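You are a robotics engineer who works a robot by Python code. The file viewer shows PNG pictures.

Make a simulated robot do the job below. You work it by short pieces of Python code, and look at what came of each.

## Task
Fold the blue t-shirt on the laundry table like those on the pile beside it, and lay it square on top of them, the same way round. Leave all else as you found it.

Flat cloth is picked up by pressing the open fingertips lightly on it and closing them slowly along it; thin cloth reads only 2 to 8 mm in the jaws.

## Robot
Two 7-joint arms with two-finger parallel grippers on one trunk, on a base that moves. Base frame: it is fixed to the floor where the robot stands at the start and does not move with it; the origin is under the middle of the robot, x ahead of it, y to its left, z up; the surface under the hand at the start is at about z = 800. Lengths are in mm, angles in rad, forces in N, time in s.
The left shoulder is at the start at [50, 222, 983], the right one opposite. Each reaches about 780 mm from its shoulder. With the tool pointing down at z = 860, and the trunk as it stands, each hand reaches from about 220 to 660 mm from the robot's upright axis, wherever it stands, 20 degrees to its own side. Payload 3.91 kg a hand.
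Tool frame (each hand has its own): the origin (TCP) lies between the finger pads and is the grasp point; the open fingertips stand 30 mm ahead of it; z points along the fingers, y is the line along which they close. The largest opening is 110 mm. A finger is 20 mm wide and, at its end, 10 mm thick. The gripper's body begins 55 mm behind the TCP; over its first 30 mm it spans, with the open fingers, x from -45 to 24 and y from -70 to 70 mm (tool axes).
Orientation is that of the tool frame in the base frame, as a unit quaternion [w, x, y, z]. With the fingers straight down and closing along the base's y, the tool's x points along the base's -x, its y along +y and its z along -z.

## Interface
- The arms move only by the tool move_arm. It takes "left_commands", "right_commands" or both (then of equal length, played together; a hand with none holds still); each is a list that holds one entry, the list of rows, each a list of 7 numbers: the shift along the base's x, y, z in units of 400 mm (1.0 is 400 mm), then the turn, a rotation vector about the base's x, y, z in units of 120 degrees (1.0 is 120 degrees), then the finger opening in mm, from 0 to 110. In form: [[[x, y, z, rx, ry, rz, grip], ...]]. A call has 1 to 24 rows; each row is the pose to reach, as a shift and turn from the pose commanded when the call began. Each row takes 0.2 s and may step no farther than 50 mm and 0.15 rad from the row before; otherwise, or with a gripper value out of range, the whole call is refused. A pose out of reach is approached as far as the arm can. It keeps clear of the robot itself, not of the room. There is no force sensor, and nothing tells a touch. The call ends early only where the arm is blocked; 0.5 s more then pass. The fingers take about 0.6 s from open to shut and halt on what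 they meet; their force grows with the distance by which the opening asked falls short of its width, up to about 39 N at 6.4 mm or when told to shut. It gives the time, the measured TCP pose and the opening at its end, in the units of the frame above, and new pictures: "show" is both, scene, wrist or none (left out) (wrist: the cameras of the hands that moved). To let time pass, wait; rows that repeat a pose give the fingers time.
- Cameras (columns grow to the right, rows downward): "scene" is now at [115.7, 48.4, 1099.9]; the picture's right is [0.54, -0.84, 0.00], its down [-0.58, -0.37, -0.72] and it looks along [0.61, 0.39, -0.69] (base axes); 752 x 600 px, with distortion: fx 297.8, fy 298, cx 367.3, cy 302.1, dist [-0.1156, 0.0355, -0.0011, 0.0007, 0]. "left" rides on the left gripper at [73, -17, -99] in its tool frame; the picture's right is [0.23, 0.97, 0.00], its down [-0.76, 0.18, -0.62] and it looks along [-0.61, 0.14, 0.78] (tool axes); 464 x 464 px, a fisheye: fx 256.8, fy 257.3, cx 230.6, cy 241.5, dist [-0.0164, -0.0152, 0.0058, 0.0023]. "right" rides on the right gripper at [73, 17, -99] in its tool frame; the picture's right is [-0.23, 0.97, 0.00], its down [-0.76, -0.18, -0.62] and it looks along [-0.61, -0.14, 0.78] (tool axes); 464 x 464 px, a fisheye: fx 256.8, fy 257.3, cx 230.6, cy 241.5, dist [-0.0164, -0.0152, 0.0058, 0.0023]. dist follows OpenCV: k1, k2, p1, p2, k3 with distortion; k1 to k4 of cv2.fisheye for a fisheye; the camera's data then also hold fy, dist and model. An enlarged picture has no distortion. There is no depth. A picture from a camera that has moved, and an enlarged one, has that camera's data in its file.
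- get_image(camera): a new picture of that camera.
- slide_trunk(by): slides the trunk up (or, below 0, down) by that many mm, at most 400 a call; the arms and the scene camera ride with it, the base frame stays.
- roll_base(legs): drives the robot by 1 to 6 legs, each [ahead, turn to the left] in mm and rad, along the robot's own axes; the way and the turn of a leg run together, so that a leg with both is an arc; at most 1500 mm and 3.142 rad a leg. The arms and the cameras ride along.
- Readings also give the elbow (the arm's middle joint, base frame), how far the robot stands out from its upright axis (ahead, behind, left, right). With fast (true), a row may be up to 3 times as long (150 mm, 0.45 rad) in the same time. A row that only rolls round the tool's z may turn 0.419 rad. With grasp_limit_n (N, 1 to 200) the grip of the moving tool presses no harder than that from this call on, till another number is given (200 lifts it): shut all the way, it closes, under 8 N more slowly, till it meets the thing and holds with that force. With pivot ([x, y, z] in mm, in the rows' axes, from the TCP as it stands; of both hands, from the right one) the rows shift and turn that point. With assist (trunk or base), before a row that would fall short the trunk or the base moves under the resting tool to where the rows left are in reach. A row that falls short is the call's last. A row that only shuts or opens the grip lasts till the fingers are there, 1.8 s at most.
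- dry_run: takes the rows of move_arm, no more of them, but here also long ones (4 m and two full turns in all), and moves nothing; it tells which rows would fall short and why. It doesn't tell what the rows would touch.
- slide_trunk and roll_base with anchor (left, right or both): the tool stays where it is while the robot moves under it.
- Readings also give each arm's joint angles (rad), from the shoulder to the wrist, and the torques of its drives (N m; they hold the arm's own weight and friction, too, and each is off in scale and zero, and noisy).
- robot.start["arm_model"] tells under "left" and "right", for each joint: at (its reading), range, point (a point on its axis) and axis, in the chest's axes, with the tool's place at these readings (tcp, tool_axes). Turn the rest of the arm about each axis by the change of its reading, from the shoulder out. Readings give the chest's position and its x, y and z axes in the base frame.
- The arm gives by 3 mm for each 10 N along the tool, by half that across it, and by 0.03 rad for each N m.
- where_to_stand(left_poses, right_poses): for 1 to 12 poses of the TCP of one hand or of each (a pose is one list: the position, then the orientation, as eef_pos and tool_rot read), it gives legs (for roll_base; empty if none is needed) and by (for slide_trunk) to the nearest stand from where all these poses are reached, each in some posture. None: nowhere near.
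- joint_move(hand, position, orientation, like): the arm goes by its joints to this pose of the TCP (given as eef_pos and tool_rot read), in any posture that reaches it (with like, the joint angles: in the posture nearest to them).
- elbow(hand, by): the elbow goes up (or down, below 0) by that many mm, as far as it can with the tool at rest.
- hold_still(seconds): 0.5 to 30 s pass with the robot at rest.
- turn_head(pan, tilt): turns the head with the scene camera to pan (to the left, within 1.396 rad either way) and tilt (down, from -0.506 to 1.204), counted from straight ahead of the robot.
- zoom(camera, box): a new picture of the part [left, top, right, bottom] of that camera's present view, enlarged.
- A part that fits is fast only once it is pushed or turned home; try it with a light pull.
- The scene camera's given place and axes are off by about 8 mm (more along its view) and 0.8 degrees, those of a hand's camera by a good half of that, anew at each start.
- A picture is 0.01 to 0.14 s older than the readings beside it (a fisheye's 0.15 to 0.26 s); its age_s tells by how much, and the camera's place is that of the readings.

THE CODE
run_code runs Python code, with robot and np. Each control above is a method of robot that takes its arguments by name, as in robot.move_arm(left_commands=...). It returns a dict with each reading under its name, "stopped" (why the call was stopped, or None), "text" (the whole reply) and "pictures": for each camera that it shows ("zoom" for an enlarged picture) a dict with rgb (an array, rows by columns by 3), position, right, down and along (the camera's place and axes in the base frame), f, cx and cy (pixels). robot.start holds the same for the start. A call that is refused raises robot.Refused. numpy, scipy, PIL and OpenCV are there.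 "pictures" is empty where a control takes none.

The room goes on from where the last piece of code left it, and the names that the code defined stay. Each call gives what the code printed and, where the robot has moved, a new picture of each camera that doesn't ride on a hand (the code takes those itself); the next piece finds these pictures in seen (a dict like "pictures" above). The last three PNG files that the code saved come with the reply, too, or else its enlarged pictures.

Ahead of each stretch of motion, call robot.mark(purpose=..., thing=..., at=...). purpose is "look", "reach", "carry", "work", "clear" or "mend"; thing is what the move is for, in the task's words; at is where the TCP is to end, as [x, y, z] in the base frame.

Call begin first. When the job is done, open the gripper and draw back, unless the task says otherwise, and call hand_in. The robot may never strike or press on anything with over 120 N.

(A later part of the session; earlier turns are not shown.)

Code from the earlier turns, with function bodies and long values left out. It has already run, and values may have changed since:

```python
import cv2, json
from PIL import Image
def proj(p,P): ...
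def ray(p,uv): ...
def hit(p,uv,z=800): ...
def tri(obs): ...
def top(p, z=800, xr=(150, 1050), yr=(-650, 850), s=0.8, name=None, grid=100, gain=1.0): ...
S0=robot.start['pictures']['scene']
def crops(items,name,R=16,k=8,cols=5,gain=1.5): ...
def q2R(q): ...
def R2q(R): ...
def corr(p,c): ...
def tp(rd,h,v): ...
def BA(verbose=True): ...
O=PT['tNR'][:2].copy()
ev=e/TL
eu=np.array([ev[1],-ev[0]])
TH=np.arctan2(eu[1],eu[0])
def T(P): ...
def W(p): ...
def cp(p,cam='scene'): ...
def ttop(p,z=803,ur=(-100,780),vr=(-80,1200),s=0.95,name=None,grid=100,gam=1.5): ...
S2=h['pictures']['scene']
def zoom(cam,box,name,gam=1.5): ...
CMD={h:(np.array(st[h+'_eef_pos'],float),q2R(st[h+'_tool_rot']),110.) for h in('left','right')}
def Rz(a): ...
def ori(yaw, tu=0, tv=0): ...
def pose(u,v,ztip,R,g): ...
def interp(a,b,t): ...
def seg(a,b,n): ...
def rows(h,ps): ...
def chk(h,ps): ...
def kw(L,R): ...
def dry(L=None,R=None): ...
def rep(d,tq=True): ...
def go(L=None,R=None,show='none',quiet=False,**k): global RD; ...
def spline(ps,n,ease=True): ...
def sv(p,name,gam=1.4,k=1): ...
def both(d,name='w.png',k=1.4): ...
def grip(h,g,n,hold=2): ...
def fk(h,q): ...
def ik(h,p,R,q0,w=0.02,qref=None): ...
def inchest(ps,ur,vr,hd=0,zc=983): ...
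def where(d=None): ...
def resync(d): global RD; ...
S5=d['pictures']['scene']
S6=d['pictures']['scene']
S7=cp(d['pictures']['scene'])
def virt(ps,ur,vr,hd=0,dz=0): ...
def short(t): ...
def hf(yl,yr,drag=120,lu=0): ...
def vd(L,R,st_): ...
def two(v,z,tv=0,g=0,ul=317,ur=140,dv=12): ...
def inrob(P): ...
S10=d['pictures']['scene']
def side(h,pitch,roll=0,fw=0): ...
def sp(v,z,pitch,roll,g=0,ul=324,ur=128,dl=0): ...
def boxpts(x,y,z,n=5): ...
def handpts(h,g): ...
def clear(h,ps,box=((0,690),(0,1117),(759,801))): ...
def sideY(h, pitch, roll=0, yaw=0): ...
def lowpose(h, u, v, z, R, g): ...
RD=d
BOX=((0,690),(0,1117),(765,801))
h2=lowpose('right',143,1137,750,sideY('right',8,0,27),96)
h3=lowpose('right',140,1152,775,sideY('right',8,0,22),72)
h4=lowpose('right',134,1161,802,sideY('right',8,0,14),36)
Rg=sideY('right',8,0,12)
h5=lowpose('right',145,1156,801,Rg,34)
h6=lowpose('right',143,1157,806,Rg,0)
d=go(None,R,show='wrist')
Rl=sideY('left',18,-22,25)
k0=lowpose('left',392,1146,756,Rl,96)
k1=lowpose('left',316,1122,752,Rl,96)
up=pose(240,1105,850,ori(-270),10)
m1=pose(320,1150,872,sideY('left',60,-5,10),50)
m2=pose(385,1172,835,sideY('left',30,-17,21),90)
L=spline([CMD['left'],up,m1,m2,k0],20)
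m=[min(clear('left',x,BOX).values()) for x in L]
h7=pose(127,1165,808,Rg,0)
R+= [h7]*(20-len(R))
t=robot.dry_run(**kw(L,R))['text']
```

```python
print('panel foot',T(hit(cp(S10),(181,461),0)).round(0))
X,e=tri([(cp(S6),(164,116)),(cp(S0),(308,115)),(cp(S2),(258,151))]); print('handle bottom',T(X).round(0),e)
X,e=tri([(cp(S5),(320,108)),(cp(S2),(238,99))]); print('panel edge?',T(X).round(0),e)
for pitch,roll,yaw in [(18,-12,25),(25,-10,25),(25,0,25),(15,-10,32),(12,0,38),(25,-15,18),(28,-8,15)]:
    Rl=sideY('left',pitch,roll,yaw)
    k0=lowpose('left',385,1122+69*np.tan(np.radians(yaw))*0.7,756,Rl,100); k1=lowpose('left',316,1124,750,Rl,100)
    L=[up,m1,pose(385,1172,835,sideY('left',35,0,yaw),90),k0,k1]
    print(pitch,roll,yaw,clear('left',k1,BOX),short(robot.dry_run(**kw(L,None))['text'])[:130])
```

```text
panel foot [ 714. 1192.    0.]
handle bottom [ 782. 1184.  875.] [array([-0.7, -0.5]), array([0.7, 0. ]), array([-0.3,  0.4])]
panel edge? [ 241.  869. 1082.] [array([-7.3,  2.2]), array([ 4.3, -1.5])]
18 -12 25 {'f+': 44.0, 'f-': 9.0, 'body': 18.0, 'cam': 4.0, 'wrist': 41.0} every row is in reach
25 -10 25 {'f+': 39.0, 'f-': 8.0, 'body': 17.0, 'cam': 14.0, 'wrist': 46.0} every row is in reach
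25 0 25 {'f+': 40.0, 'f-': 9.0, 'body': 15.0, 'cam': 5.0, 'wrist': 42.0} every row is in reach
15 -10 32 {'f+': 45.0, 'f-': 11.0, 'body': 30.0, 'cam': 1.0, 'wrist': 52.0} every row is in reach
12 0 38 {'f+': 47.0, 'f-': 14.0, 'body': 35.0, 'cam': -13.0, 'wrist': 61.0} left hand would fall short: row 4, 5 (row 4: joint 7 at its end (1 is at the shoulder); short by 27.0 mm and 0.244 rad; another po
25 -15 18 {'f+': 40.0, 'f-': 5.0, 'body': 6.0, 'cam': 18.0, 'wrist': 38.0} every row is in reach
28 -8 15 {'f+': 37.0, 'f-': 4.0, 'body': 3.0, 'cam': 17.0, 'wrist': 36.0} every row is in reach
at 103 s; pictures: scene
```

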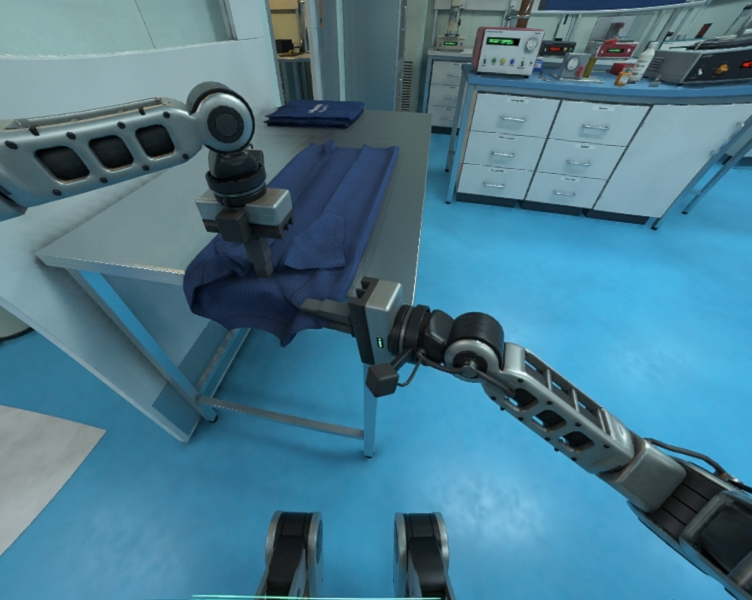

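```python
Rl=sideY('left',24,-10,24)
k0=lowpose('left',385,1146,760,Rl,100)
m2=pose(385,1172,840,sideY('left',36,-4,20),90)
L=spline([CMD['left'],up,m1,m2,k0],20); m=[min(clear('left',x,BOX).values()) for x in L]; print(m,chk('left',L))
R=[CMD['right']]*3+spline([CMD['right'],h7],5); R+= [h7]*(20-len(R))
t=robot.dry_run(**kw(L,R))['text']; print(t)
assert 'every row' in t and min(m[1:])>=6
robot.mark(purpose='reach',thing='far shoulder of the blue t-shirt',at=list(map(float,k1[0])))
d=go(L,R,show='both'); both(d)
Zs=zoom('scene',[130,230,360,400],'z1.png',gam=1.6); Zr=zoom('right',[130,50,330,250],'z2.png',gam=1.7)
```

```text
[14.0, 32.0, 47.0, 52.0, 55.0, 58.0, 59.0, 59.0, 59.0, 60.0, 59.0, 56.0, 54.0, 53.0, 53.0, 51.0, 46.0, 38.0, 29.0, 20.0] (np.float64(19.8), 0.11)
every row is in reach
left tip [ 363.3 1142.2  809.7] err [ 0.9 -3.4  4.8] g 99.5 elbow [ 471. 1491.  810.] q [0.323, 0.885, 0.045, 1.569, 1.984, -1.539, -2.908] tq [7.76, 13.26, 4.26, 4.64, 1.01, 0.43, -0.17]
right tip [ 127.5 1165.   807.9] err [ 0.5  0.1 -0.1] g 4.5 elbow [-340. 1316.  746.] q [0.356, 0.595, -0.792, 2.213, -2.161, 0.527, -1.815] tq [7.78, 1.26, 3.58, 3.74, 0.23, -0.78, 0.12]
t 109.3 stopped None chest [193.9, 1041.6, 981.9] base [191.6, 1041.9, -1.18]
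at 109 s; pictures: scene, w.png, z1.png, z2.png
```

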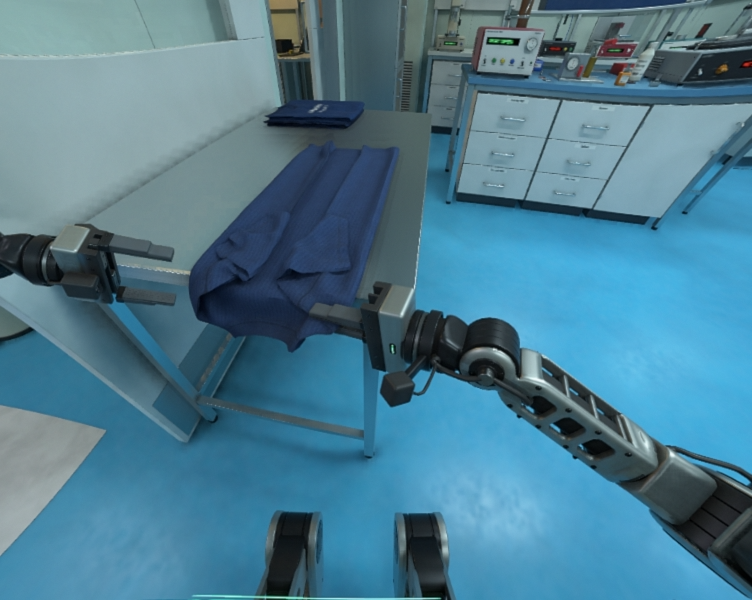

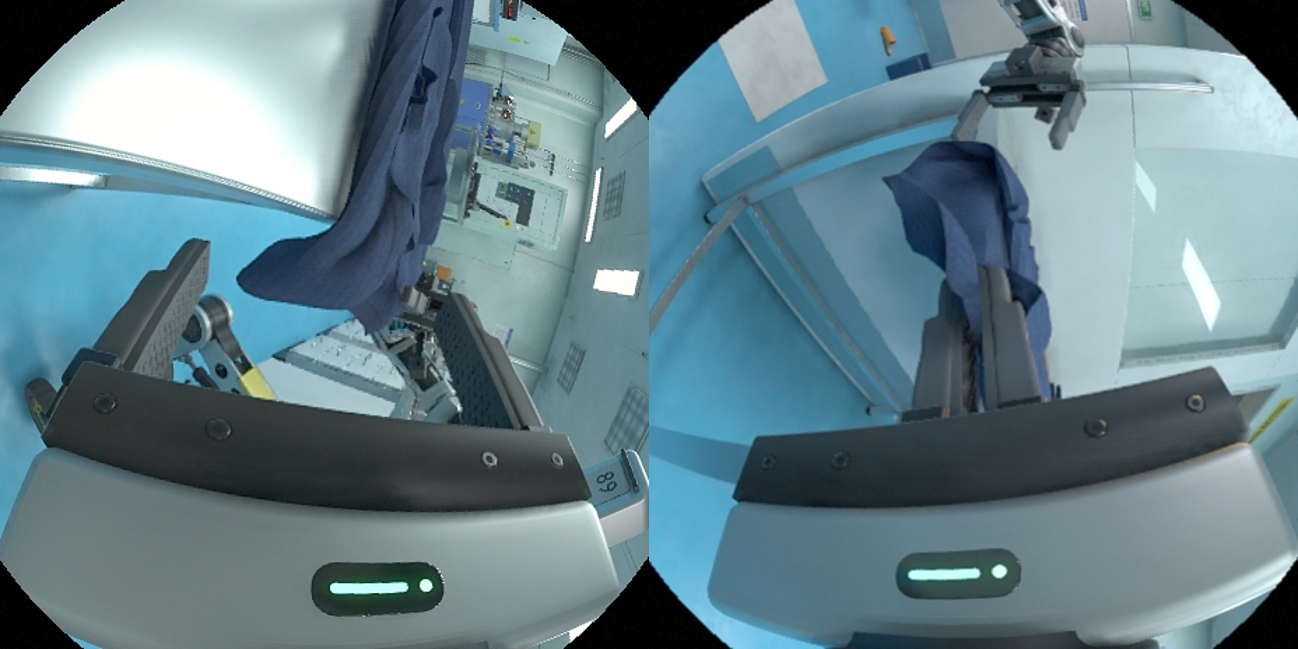

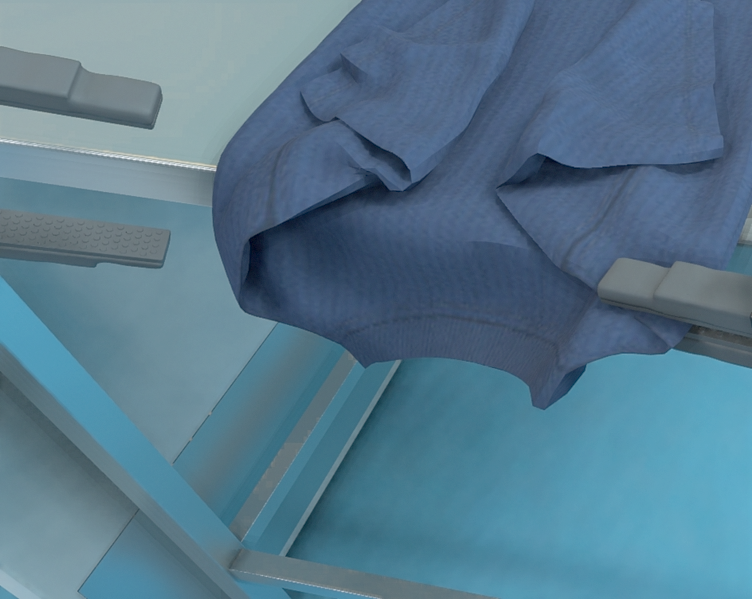

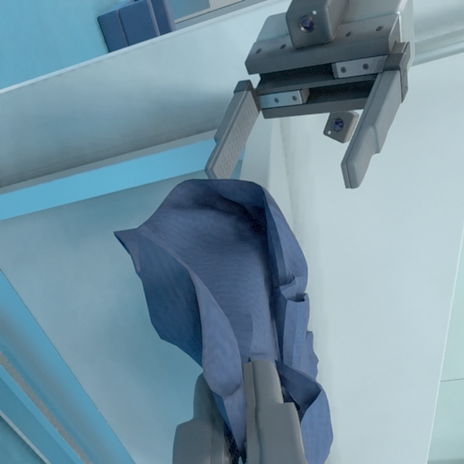

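```python
def sync(h,d=None):
    d=d or RD; CMD[h]=(np.array(d[h+'_eef_pos'],float),q2R(d[h+'_tool_rot']),CMD[h][2])
sync('left')
Zl=zoom('left',[130,100,330,300],'z3.png',gam=1.7)
a=cp(Zs); b=cp(Zr,'right'); c=cp(d['pictures']['left'],'left')
X,e=tri([(a,(241,312)),(b,(178,183)),(c,(238/1.4,277/1.4))]); print('farC',T(X).round(0),e)
X,e=tri([(a,(365,367)),(b,(136,275))]); print('farNeck?',T(X).round(0),e)
X,e=tri([(a,(365,367)),(b,(116,233))]); print('farNeck?',T(X).round(0),e)
for uv,uu in [((238,277),340),((270,243),335),((300,238),345),((330,228),352),((345,205),358)]:
    r_=ray(c,np.array(uv)/1.4); t_=(uu-T(c['position'])[0])/(r_[:2]@eu); X=c['position']+t_*r_; print(T(X).round(0),proj(a,X).round(0))
print([T(hit(c,np.array(uv)/1.4,800)).round(0) for uv in [(0,132),(150,155),(300,205)]])
```

```text
farC [ 333. 1162.  747.] [array([ 3.6, -9.2]), array([-0.7,  7.5]), array([-4.2,  9.9])]
farNeck? [ 271. 1154.  719.] [array([ 14.1, -22.6]), array([-14.5, -19.3])]
farNeck? [ 269. 1170.  722.] [array([ 1.1, -2.7]), array([-2., -2.])]
[ 340. 1152.  754.] [238. 278.]
[ 335. 1131.  767.] [260. 235.]
[ 345. 1126.  788.] [232. 196.]
[ 352. 1118.  804.] [215. 162.]
[ 358. 1108.  810.] [211. 138.]
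[array([ 483., 1113.,  800.]), array([ 451., 1112.,  800.]), array([ 378., 1113.,  800.])]
at 109 s; pictures: z3.png
```

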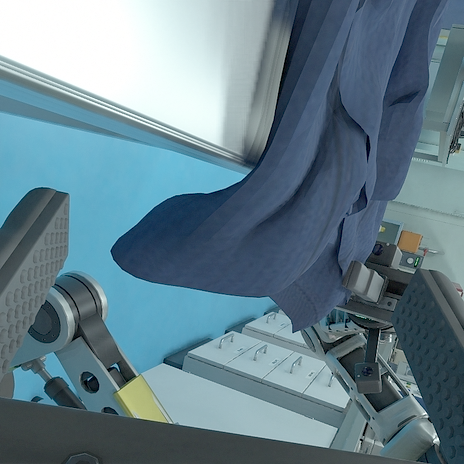

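```python
BOX=((0,690),(0,1115),(768,801))
Rl=sideY('left',27,-12,23)
k1=lowpose('left',314,1117,739,Rl,110)
k05=lowpose('left',365,1136,752,sideY('left',26,-11,23),106)
L=spline([CMD['left'],k05,k1],8); m=[clear('left',x,BOX) for x in L]; print(m[-3:],chk('left',L))
k2=lowpose('left',314,1136,746,sideY('left',24,-10,21),106); k3=lowpose('left',316,1150,772,sideY('left',20,-6,18),80); k4=lowpose('left',321,1154,801,sideY('left',16,-3,14),44)
L2=spline([k1,k2,k3,k4],10); m2_=[min(clear('left',x,BOX).values()) for x in L2]; print(m2_)
t=robot.dry_run(**kw(L+L2,None))['text']; print(t)
assert 'every row' in t and min(min(x.values()) for x in m)>=5
d=go(L,None,show='wrist'); both(d)
Zs=zoom('scene',[130,230,360,400],'z1.png',gam=1.6)
```

```text
[{'f+': 37.0, 'f-': 14.0, 'body': 15.0, 'cam': 14.0, 'wrist': 43.0}, {'f+': 35.0, 'f-': 12.0, 'body': 12.0, 'cam': 13.0, 'wrist': 40.0}, {'f+': 34.0, 'f-': 10.0, 'body': 9.0, 'cam': 12.0, 'wrist': 38.0}] (np.float64(12.7), 0.019)
[12.0, 11.0, 12.0, 13.0, 15.0, 15.0, 16.0, 16.0, 16.0, 16.0]
every row is in reach
left tip [ 287.4 1118.1  787.4] err [0.3 0.2 0.4] g 107.6 elbow [ 454. 1467.  788.] q [0.374, 0.777, -0.106, 1.707, 1.815, -1.419, -2.815] tq [8.07, 9.58, 4.33, 5.21, 0.84, 0.57, -0.17]
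right tip [ 127.5 1165.1  808. ] err [ 0.5  0.2 -0. ] g 4.5 elbow [-340. 1316.  746.] q [0.356, 0.595, -0.792, 2.213, -2.159, 0.527, -1.815] tq [7.99, 1.14, 3.03, 3.48, 0.22, -0.74, 0.13]
t 111.4 stopped None chest [193.9, 1041.7, 981.9] base [191.6, 1041.9, -1.18]
at 111 s; pictures: scene, w.png, z1.png
```

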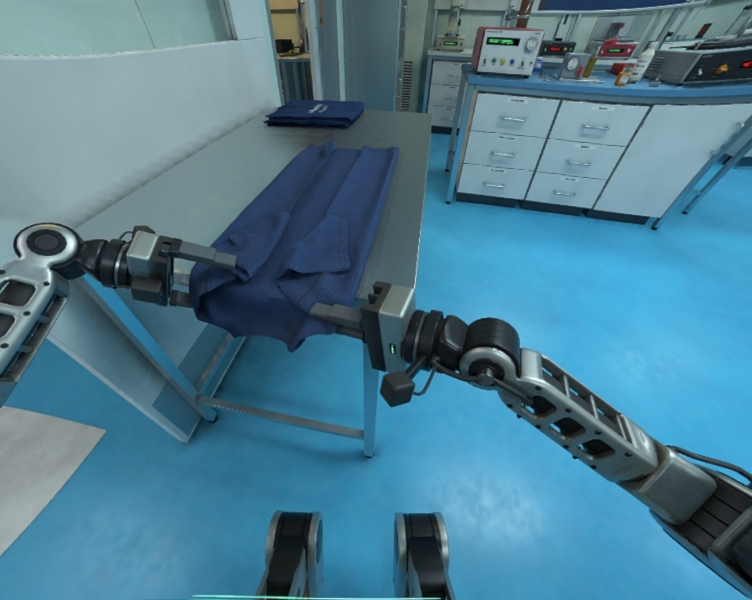

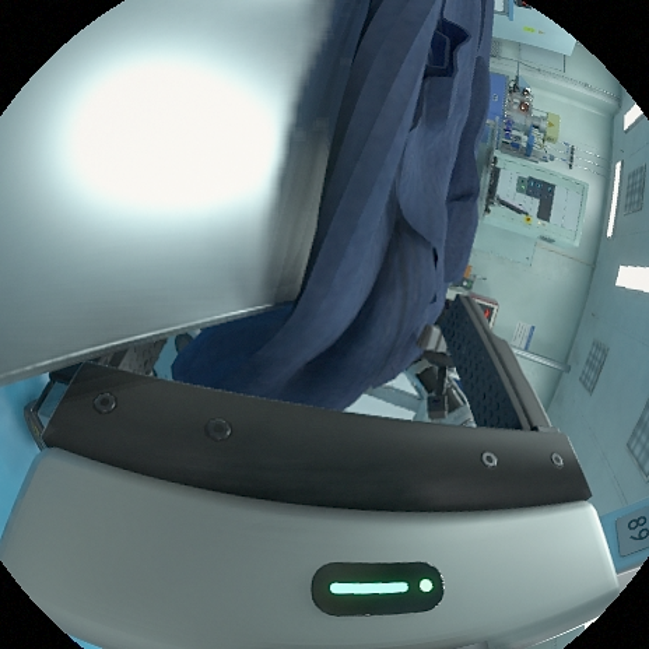

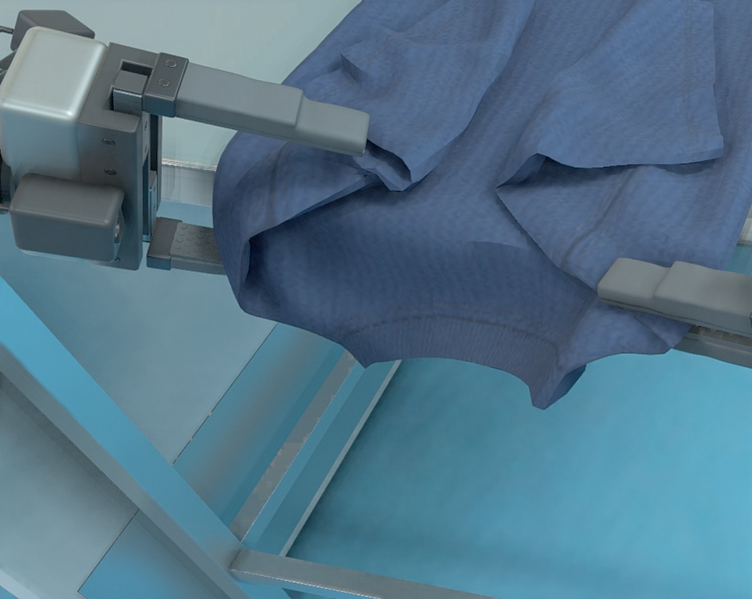

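```python
k3=lowpose('left',317,1152,772,sideY('left',20,-6,18),82); k4=lowpose('left',323,1157,801,sideY('left',16,-3,14),48)
L2=spline([k1,k2,k3,k4],10); print([min(clear('left',x,BOX).values()) for x in L2])
d=go(L2,None,show='wrist'); both(d)
Zs=zoom('scene',[130,230,360,400],'z1.png',gam=1.6); Zr=zoom('right',[130,50,330,250],'z2.png',gam=1.7)
```

```text
[12.0, 11.0, 12.0, 14.0, 15.0, 17.0, 17.0, 18.0, 18.0, 18.0]
left tip [ 315.7 1157.5  824.4] err [-0.8  0.7  0.3] g 47.7 elbow [ 461. 1479.  798.] q [0.347, 0.82, -0.002, 1.59, 2.105, -1.593, -2.834] tq [8.62, 10.26, 3.83, 4.14, 1.17, 0.24, -0.18]
right tip [ 127.5 1165.   808. ] err [ 0.5  0.1 -0. ] g 4.5 elbow [-338. 1316.  746.] q [0.358, 0.595, -0.791, 2.215, -2.161, 0.529, -1.813] tq [7.88, 1.33, 3.72, 3.67, 0.2, -0.77, 0.13]
t 113.7 stopped None chest [193.3, 1043.4, 981.1] base [191.6, 1041.9, -1.18]
at 114 s; pictures: scene, w.png, z1.png, z2.png
```

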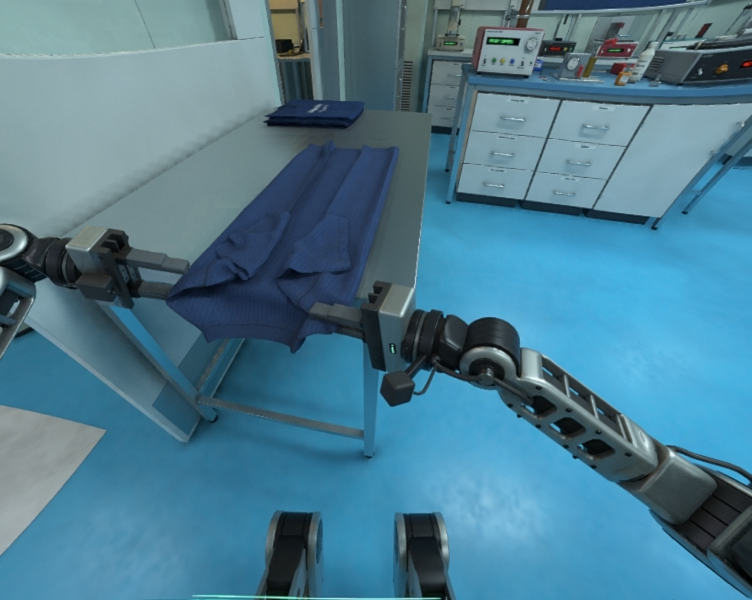

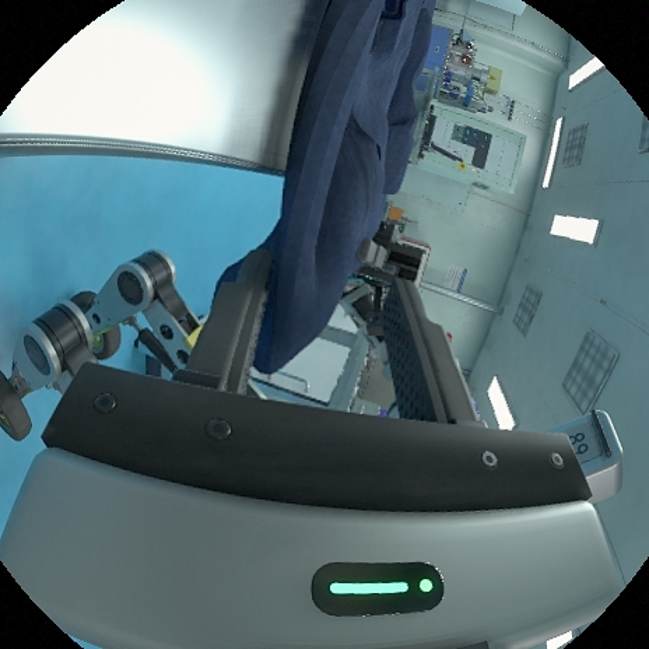

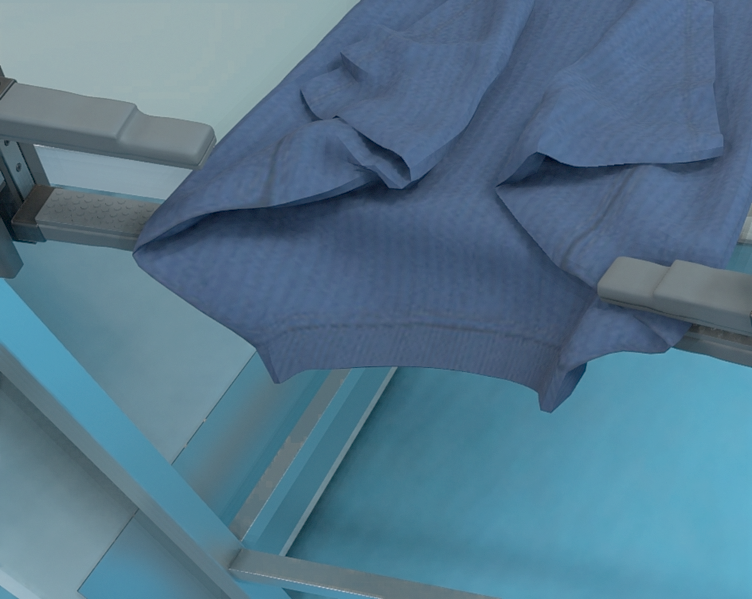

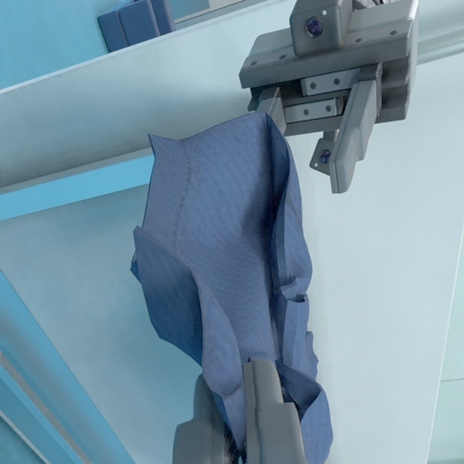

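```python
Rgl=sideY('left',16,-3,14)
k5=lowpose('left',323,1158,805,Rgl,0)
L=seg(CMD['left'],k5,6)+[k5]; print([min(clear('left',x,BOX).values()) for x in L])
assert min(min(clear('left',x,BOX).values()) for x in L)>=0
d=go(L,None,show='wrist'); both(d)
Zs=zoom('scene',[130,230,360,400],'z1.png',gam=1.6)
```

```text
[15.0, 12.0, 8.0, 5.0, 2.0, -0.0, -0.0]
left tip [ 322.2 1158.2  803.7] err [-0.8  0.  -1.3] g 4.5 elbow [ 456. 1481.  790.] q [0.323, 0.806, 0.0, 1.548, 2.091, -1.611, -2.894] tq [7.9, 10.85, 3.96, 4.85, 1.0, 0.29, -0.14]
right tip [ 127.4 1165.1  808. ] err [ 0.4  0.2 -0. ] g 4.5 elbow [-338. 1316.  746.] q [0.358, 0.595, -0.791, 2.215, -2.161, 0.529, -1.813] tq [8.04, 0.94, 3.39, 3.92, 0.21, -0.79, 0.12]
t 115.6 stopped None chest [193.2, 1043.4, 981.1] base [191.6, 1041.9, -1.18]
at 116 s; pictures: scene, w.png, z1.png
```

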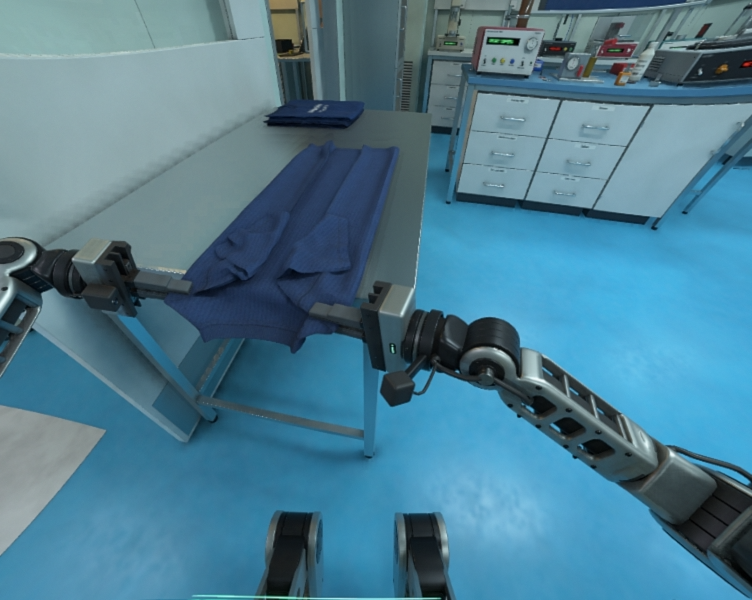

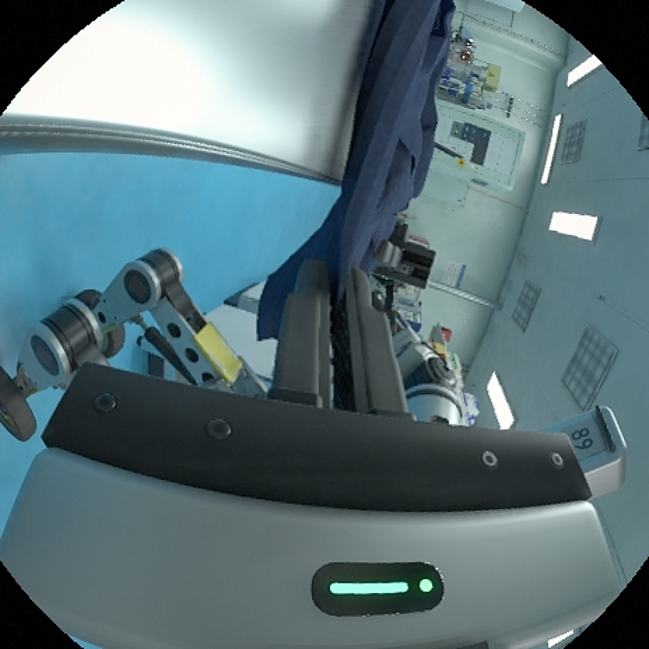

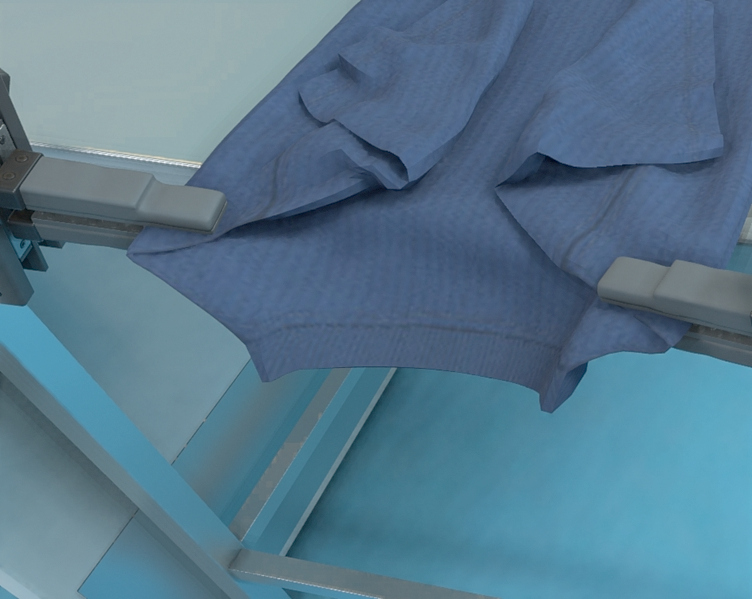

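```python
Zp=zoom('scene',[255,80,375,150],'z1.png',gam=1.8)
p=cp(Zp)
# side view on the plane v=305
U=np.linspace(700,250,1125); Zz=np.linspace(880,780,250)
P=np.stack([*(O[:,None,None]+eu[:,None,None]*U[None,None,:]+ev[:,None,None]*np.full((1,250,1),305.)),np.repeat(Zz[:,None],1125,1)],-1)
uv=proj(p,P).astype(np.float32); im=cv2.remap(p['rgb'],uv[...,0],uv[...,1],cv2.INTER_CUBIC); im=(255*(im/255.)**(1/1.9)).astype(np.uint8)
for x in range(300,700,50): c_=int((700-x)*2.5); cv2.line(im,(c_,0),(c_,20),(255,0,0),1); cv2.putText(im,str(x),(c_+2,14),0,0.4,(255,0,0),1)
for z_ in range(800,880,20): r_=int((880-z_)*2.5); cv2.line(im,(0,r_),(20,r_),(255,0,0),1); cv2.putText(im,str(z_),(22,r_+4),0,0.4,(255,0,0),1)
Image.fromarray(im).save('t1.png')
ttop(S7,z=830,ur=(230,680),vr=(-20,360),s=1.8,grid=50,name='t2.png',gam=1.9);
```

```text
at 116 s; pictures: z1.png, t1.png, t2.png
```

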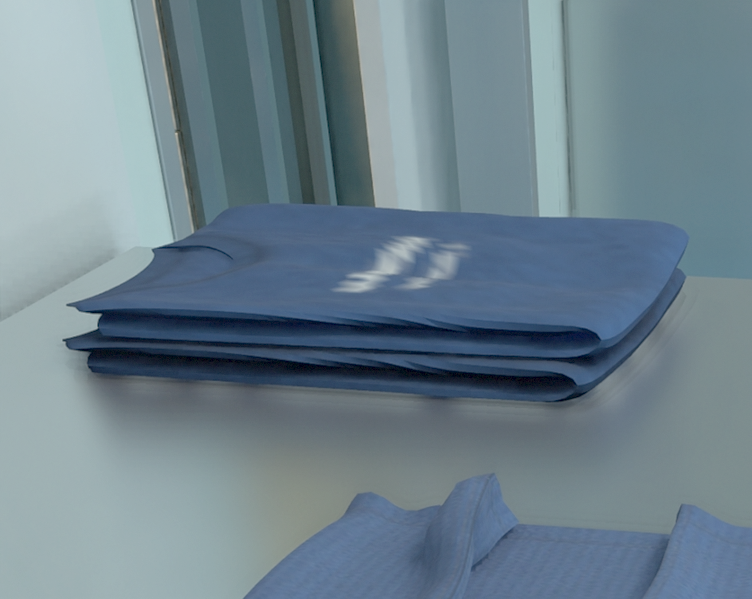

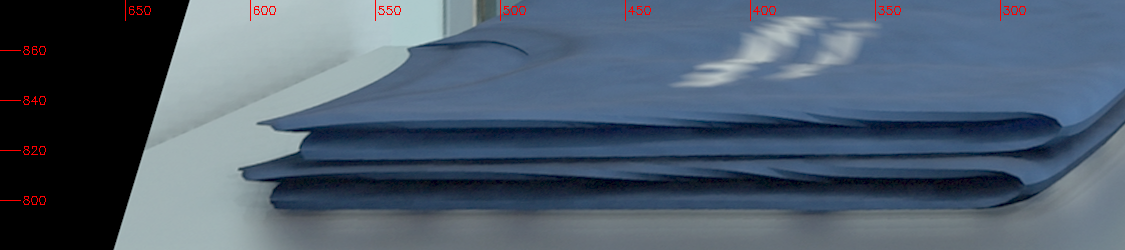

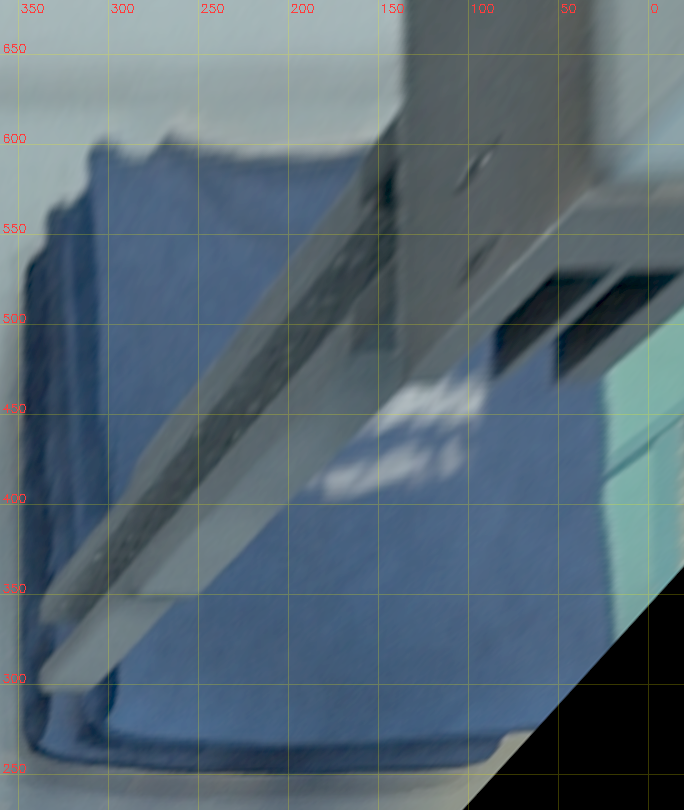

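```python
def sp2(v,z,pitch,roll,yaw=0,g=0,ul=324,ur=126,dl=-7): return pose(ul,v+dl,z,sideY('left',pitch,roll,yaw),g),pose(ur,v,z,sideY('right',pitch,roll,yaw),g)
P=[sp2(1180,840,12,15,11),sp2(1208,900,10,40,7),sp2(1218,990,8,65,3),sp2(1215,1072,6,88,0)]
L=spline([CMD['left']]+[p[0] for p in P],20); R=spline([CMD['right']]+[p[1] for p in P],20)
print(chk('left',L),chk('right',R),[min(clear('left',x,BOX).values()) for x in L][:6])
t=robot.dry_run(**kw(L,R))['text']; print(t)
assert 'every row' in t
robot.mark(purpose='work',thing='fold the blue t-shirt in half',at=list(map(float,P[-1][1][0])))
d=go(L,R,show='both'); both(d)
ttop(cp(d['pictures']['scene']),name='t1.png',grid=50,vr=(300,1250),ur=(-50,500),s=1.2);
```

```text
(np.float64(20.4), 0.097) (np.float64(20.0), 0.094) [-1.0, -3.0, -5.0, -5.0, -5.0, -1.0]
every row is in reach
left tip [ 324.3 1209.5 1070.6] err [-0.   1.6 -1.4] g 4.1 elbow [ 508. 1439.  919.] q [1.025, 1.068, -0.346, 1.491, 2.702, -1.686, -0.935] tq [8.6, 7.25, 4.32, 2.25, 1.16, 0.78, -0.04]
right tip [ 126.  1215.4 1071.1] err [-0.1  0.4 -0.9] g 4.5 elbow [-171. 1196.  819.] q [0.923, 0.049, -0.309, 2.292, -1.916, 1.433, 0.093] tq [10.02, -0.3, 2.01, -0.86, -0.22, -0.88, 0.12]
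t 120.2 stopped None chest [193.2, 1043.4, 981.3] base [191.6, 1041.9, -1.18]
at 121 s; pictures: scene, w.png, t1.png
```

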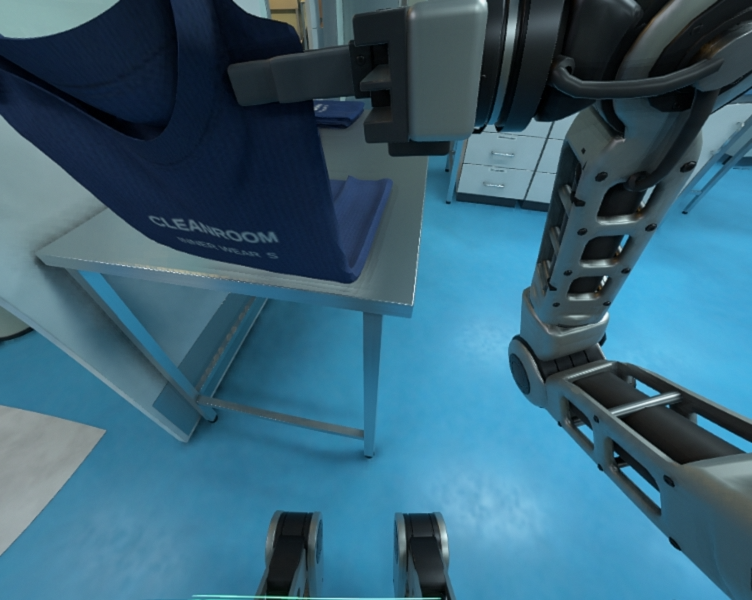

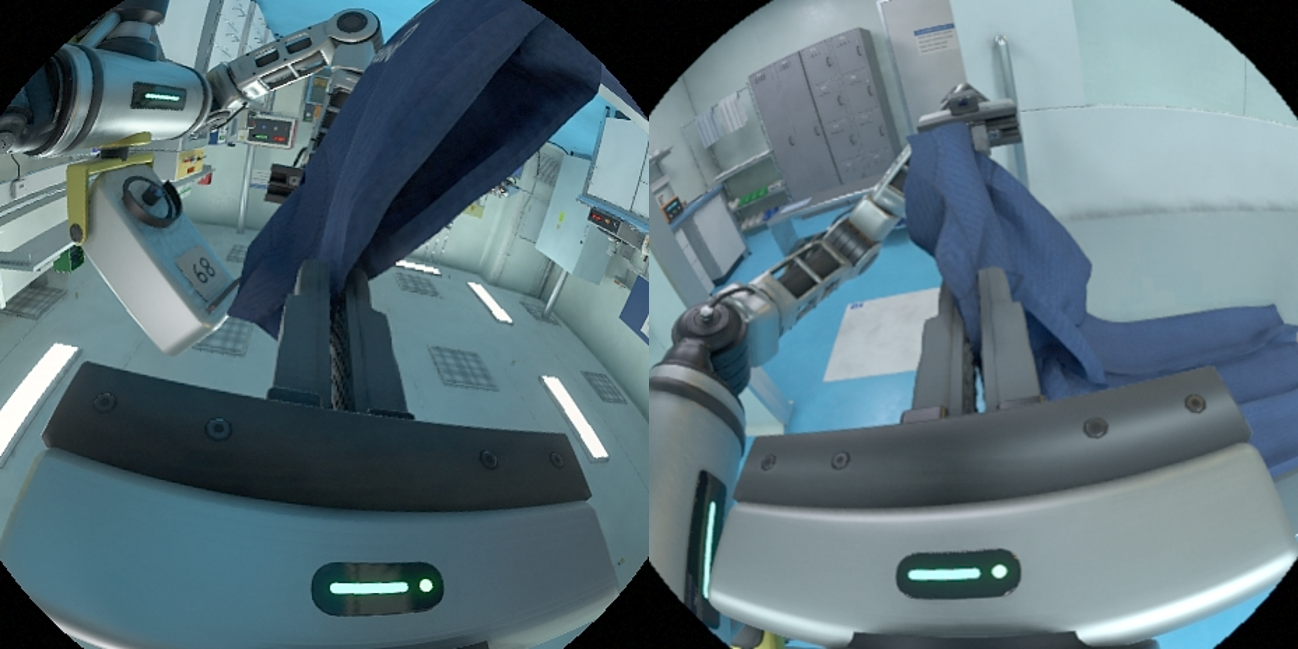

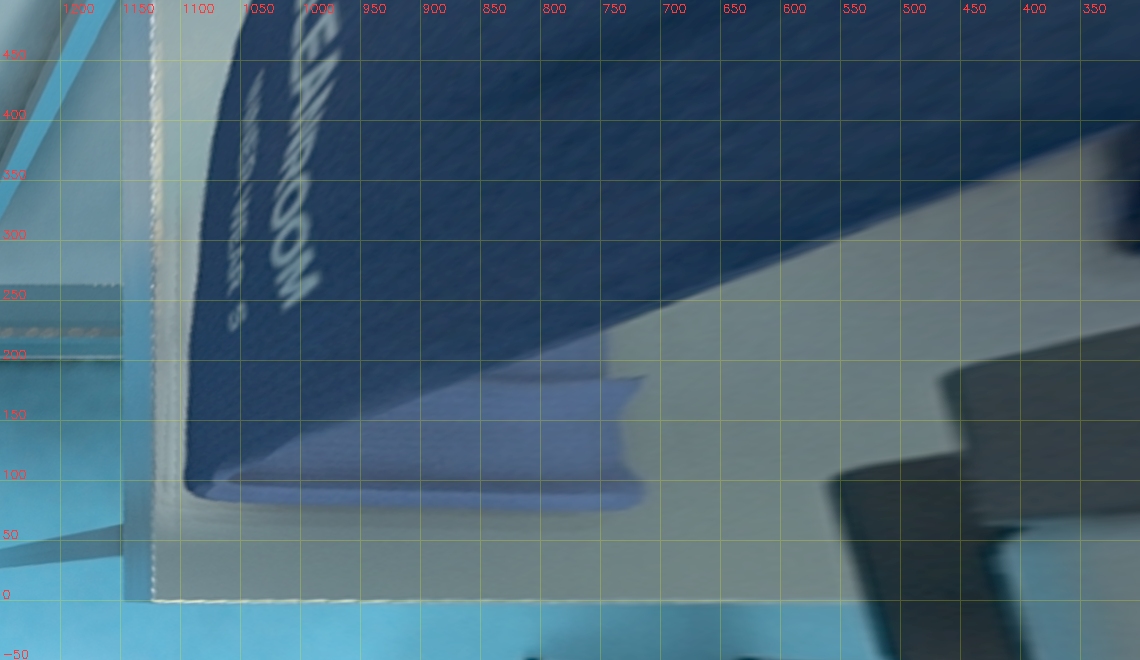

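```python
Za=zoom('right',[150,60,464,374],'z1.png',gam=1.7); Zb=zoom('left',[160,0,464,260],'z2.png',gam=2.0)
```

```text
at 121 s; pictures: z1.png, z2.png
```

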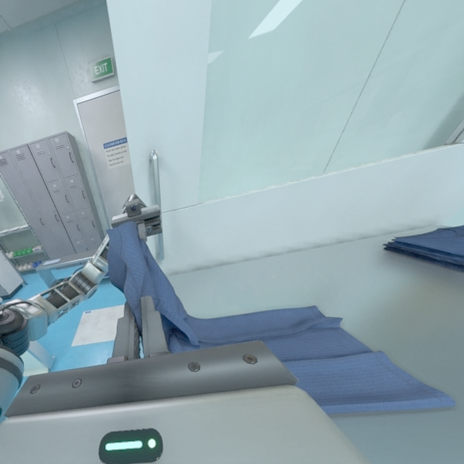

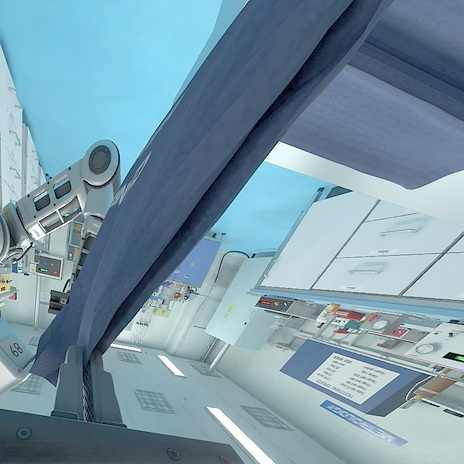

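```python
def predict(h,q0,ps,ur,vr,hd,zc=982):
    q=np.array(q0,float); out=[]
    for x in ps:
        p,R=inchest(x,ur,vr,hd,zc); q,e,pts=ik(h,p,R,q,w=0.5)
        b=W([ur,vr,zc]); Q=Rz(TH+np.radians(hd)); out.append((q.copy(),e,T(b+Q@pts[3]),T(b+Q@pts[5])))
    return out
u0,v0,h0=where()
o=predict('left',[0.323,0.806,0.0,1.548,2.091,-1.611,-2.894],L,u0,v0,np.degrees(h0)); print(o[-1])
o=predict('right',[0.358,0.595,-0.791,2.215,-2.161,0.529,-1.813],R,u0,v0,np.degrees(h0)); print(o[-1])
P=[sp2(962,1072,6,88),sp2(905,1010,10,112),sp2(840,930,18,138),sp2(785,865,27,160),sp2(765,838,30,172)]
Lf=spline([p[0] for p in P],16); Rf=spline([p[1] for p in P],16)
for h,ps in(('left',Lf),('right',Rf)):
    o=predict(h,RD[h+'_joint angles'],ps,32,1279,-87)
    for x in o[::3]: print(h,x[0].round(2),round(x[1],1),x[2].round(0),x[3].round(0))
```

```text
(array([ 1.025,  1.074, -0.348,  1.485,  2.707, -1.692, -0.938]), np.float64(0.0035921006231164204), array([ 508.032, 1436.022,  921.302]), array([ 542.795, 1208.023, 1094.983]))
(array([ 0.926,  0.057, -0.322,  2.289, -1.916,  1.417,  0.101]), np.float64(0.0020742636191355356), array([-173.146, 1195.453,  818.379]), array([ -92.791, 1215.062, 1095.033]))
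left [ 0.71  1.35 -0.19  1.66  2.85 -1.54 -0.99] 0.0 [ 549. 1195.  942.] [ 543.  946. 1088.]
left [ 0.83  1.25 -0.35  1.57  2.73 -1.58 -0.79] 0.0 [ 541. 1169.  928.] [ 541.  912. 1060.]
left [ 0.94  1.13 -0.52  1.43  2.57 -1.63 -0.57] 0.0 [ 528. 1135.  916.] [ 538.  868. 1024.]
left [ 1.06  1.   -0.69  1.22  2.39 -1.69 -0.36] 0.0 [ 508. 1096.  911.] [531. 819. 989.]
left [ 1.16  0.87 -0.82  1.01  2.23 -1.72 -0.2 ] 0.0 [ 485. 1061.  914.] [520. 779. 965.]
left [ 1.21  0.79 -0.89  0.87  2.17 -1.73 -0.07] 0.0 [ 469. 1041.  917.] [515. 758. 948.]
right [ 0.9   0.01 -0.32  2.21 -1.81  1.42  0.03] 0.0 [-171.  974.  811.] [ -93.  953. 1088.]
right [ 0.82  0.02 -0.31  2.11 -1.79  1.44  0.11] 0.0 [-176.  987.  792.] [ -91.  919. 1060.]
right [ 0.76  0.04 -0.31  1.96 -1.79  1.46  0.22] 0.0 [-182.  998.  780.] [ -88.  875. 1024.]
right [ 0.77  0.05 -0.33  1.75 -1.82  1.5   0.36] 0.0 [-184.  997.  781.] [-81. 826. 989.]
right [ 0.82  0.04 -0.36  1.54 -1.88  1.52  0.5 ] 0.0 [-181.  988.  792.] [-70. 786. 966.]
right [ 0.84  0.03 -0.37  1.42 -1.92  1.52  0.63] 0.0 [-175.  984.  796.] [-64. 765. 948.]
at 121 s; pictures: none, as the robot has not moved
```

```python
u0,v0,h0=where()
robot.mark(purpose='work',thing='fold the blue t-shirt in half',at=list(map(float,W([126,962,1072]))))
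d=robot.roll_base(legs=[[250,float(np.radians(-87)-h0)]]); resync(d); rep(d); print(where(d),np.degrees(where(d)[2]),d.get('cut short'))
Lp=robot.get_image(camera='left')['pictures']['left']; Rp=robot.get_image(camera='right')['pictures']['right']
Image.fromarray(np.hstack([sv(Lp,None,k=1.4),sv(Rp,None,k=1.4)])).save('w.png')
ttop(cp(d['pictures']['scene']),name='t1.png',grid=50,vr=(600,1200),ur=(-50,500),s=1.2);
```

```text
left tip [ 320.8 1060.3 1072.4] err [0. 0. 0.] g 4.1 elbow [ 521. 1273.  920.] q [1.025, 1.068, -0.346, 1.492, 2.704, -1.686, -0.935] tq [9.13, 7.05, 4.19, 1.54, 1.04, 0.68, 0.0]
right tip [ 124.7 1078.2 1071.1] err [0. 0. 0.] g 4.3 elbow [-172. 1079.  816.] q [0.925, 0.049, -0.307, 2.29, -1.915, 1.435, 0.099] tq [10.35, -0.82, 1.94, -0.6, -0.08, -0.82, 0.16]
t 127.0 stopped stopped in leg 1: the robot was blocked (the scanner: something stands in the base's way); the commanded pose is now the measured one chest [240.6, 920.4, 981.3] base [239.9, 921.6, -1.244]
(np.float64(24.0360289805459), np.float64(1404.1890198313272), np.float64(-1.4523171170736764)) -83.21164132292873 None
at 127 s; pictures: scene, w.png, t1.png
```

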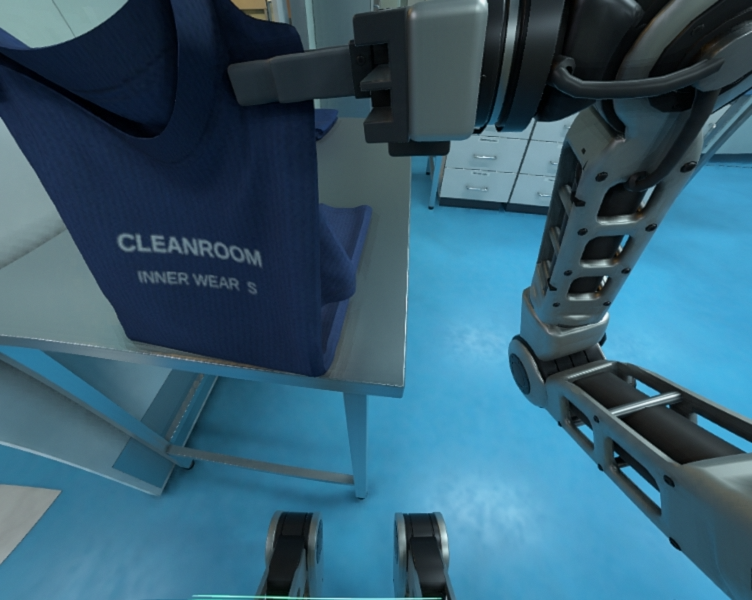

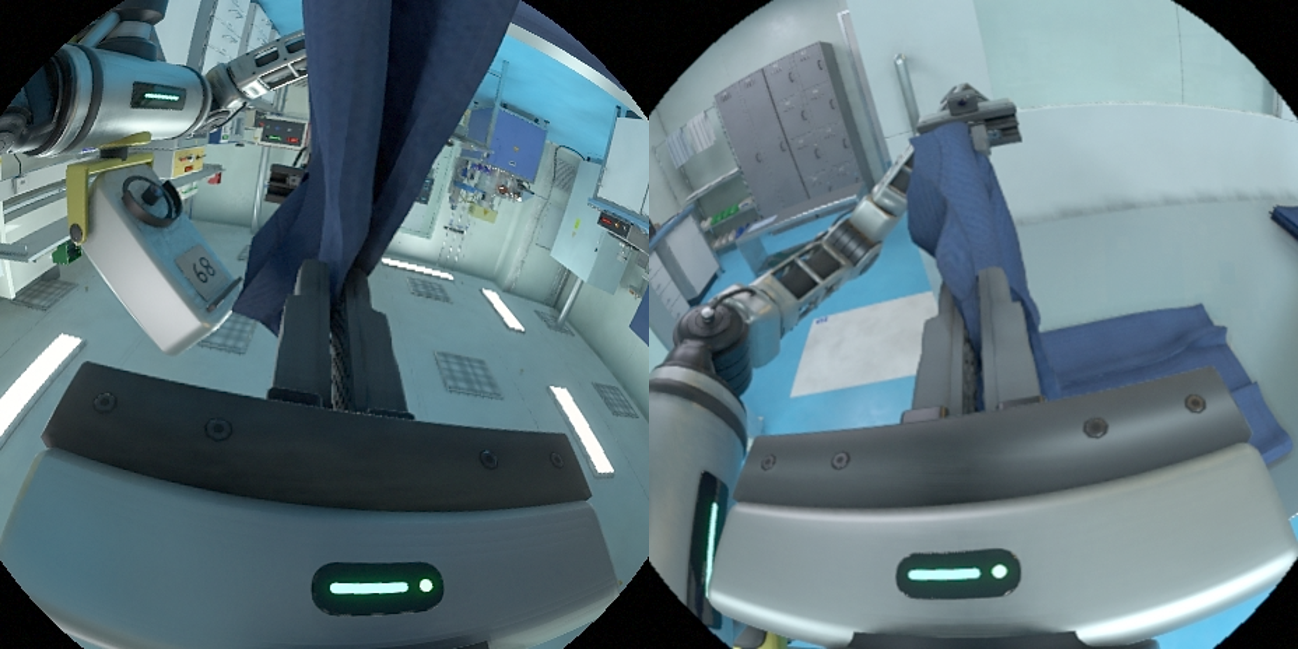

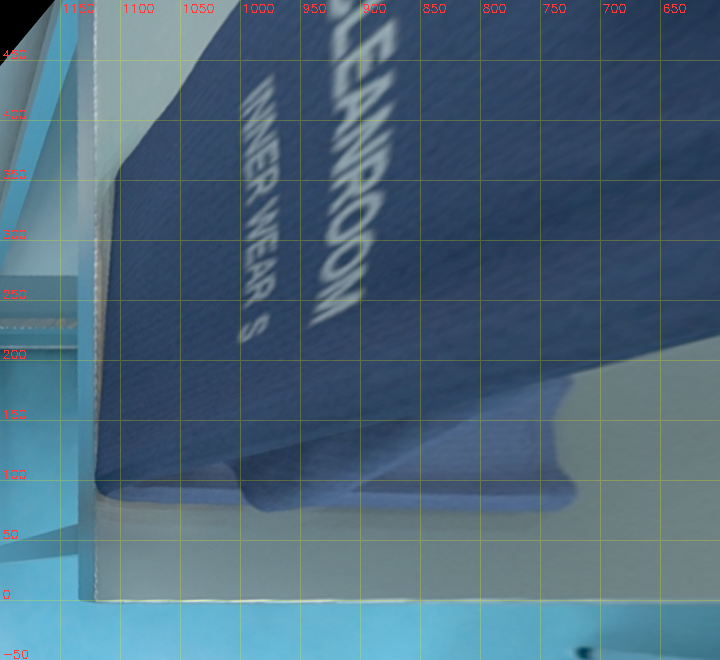

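```python
Zs=zoom('scene',[250,150,450,400],'z1.png',gam=2.0); Zb=zoom('left',[200,0,420,160],'z2.png',gam=2.0); Za=zoom('right',[200,160,400,300],'z3.png',gam=1.7)
p=cp(d['pictures']['scene'])
for uv in [(355,290),(350,255),(325,215),(325,302)]:
    r_=ray(p,uv); print(uv,[T(p['position']+r_*(uu-T(p['position'])[0])/(r_[:2]@eu)).round(0) for uu in (80,100,120,140)])
```

```text
(355, 290) [array([ 80., 935., 764.]), array([100., 816., 649.]), array([120., 697., 534.]), array([140., 578., 419.])]
(350, 255) [array([ 80., 967., 859.]), array([100., 859., 776.]), array([120., 751., 694.]), array([140., 643., 611.])]
(325, 215) [array([  80., 1072.,  977.]), array([100., 999., 935.]), array([120., 927., 893.]), array([140., 855., 851.])]
(325, 302) [array([  80., 1101.,  906.]), array([ 100., 1039.,  840.]), array([120., 977., 774.]), array([140., 915., 707.])]
at 127 s; pictures: z1.png, z2.png, z3.png
```

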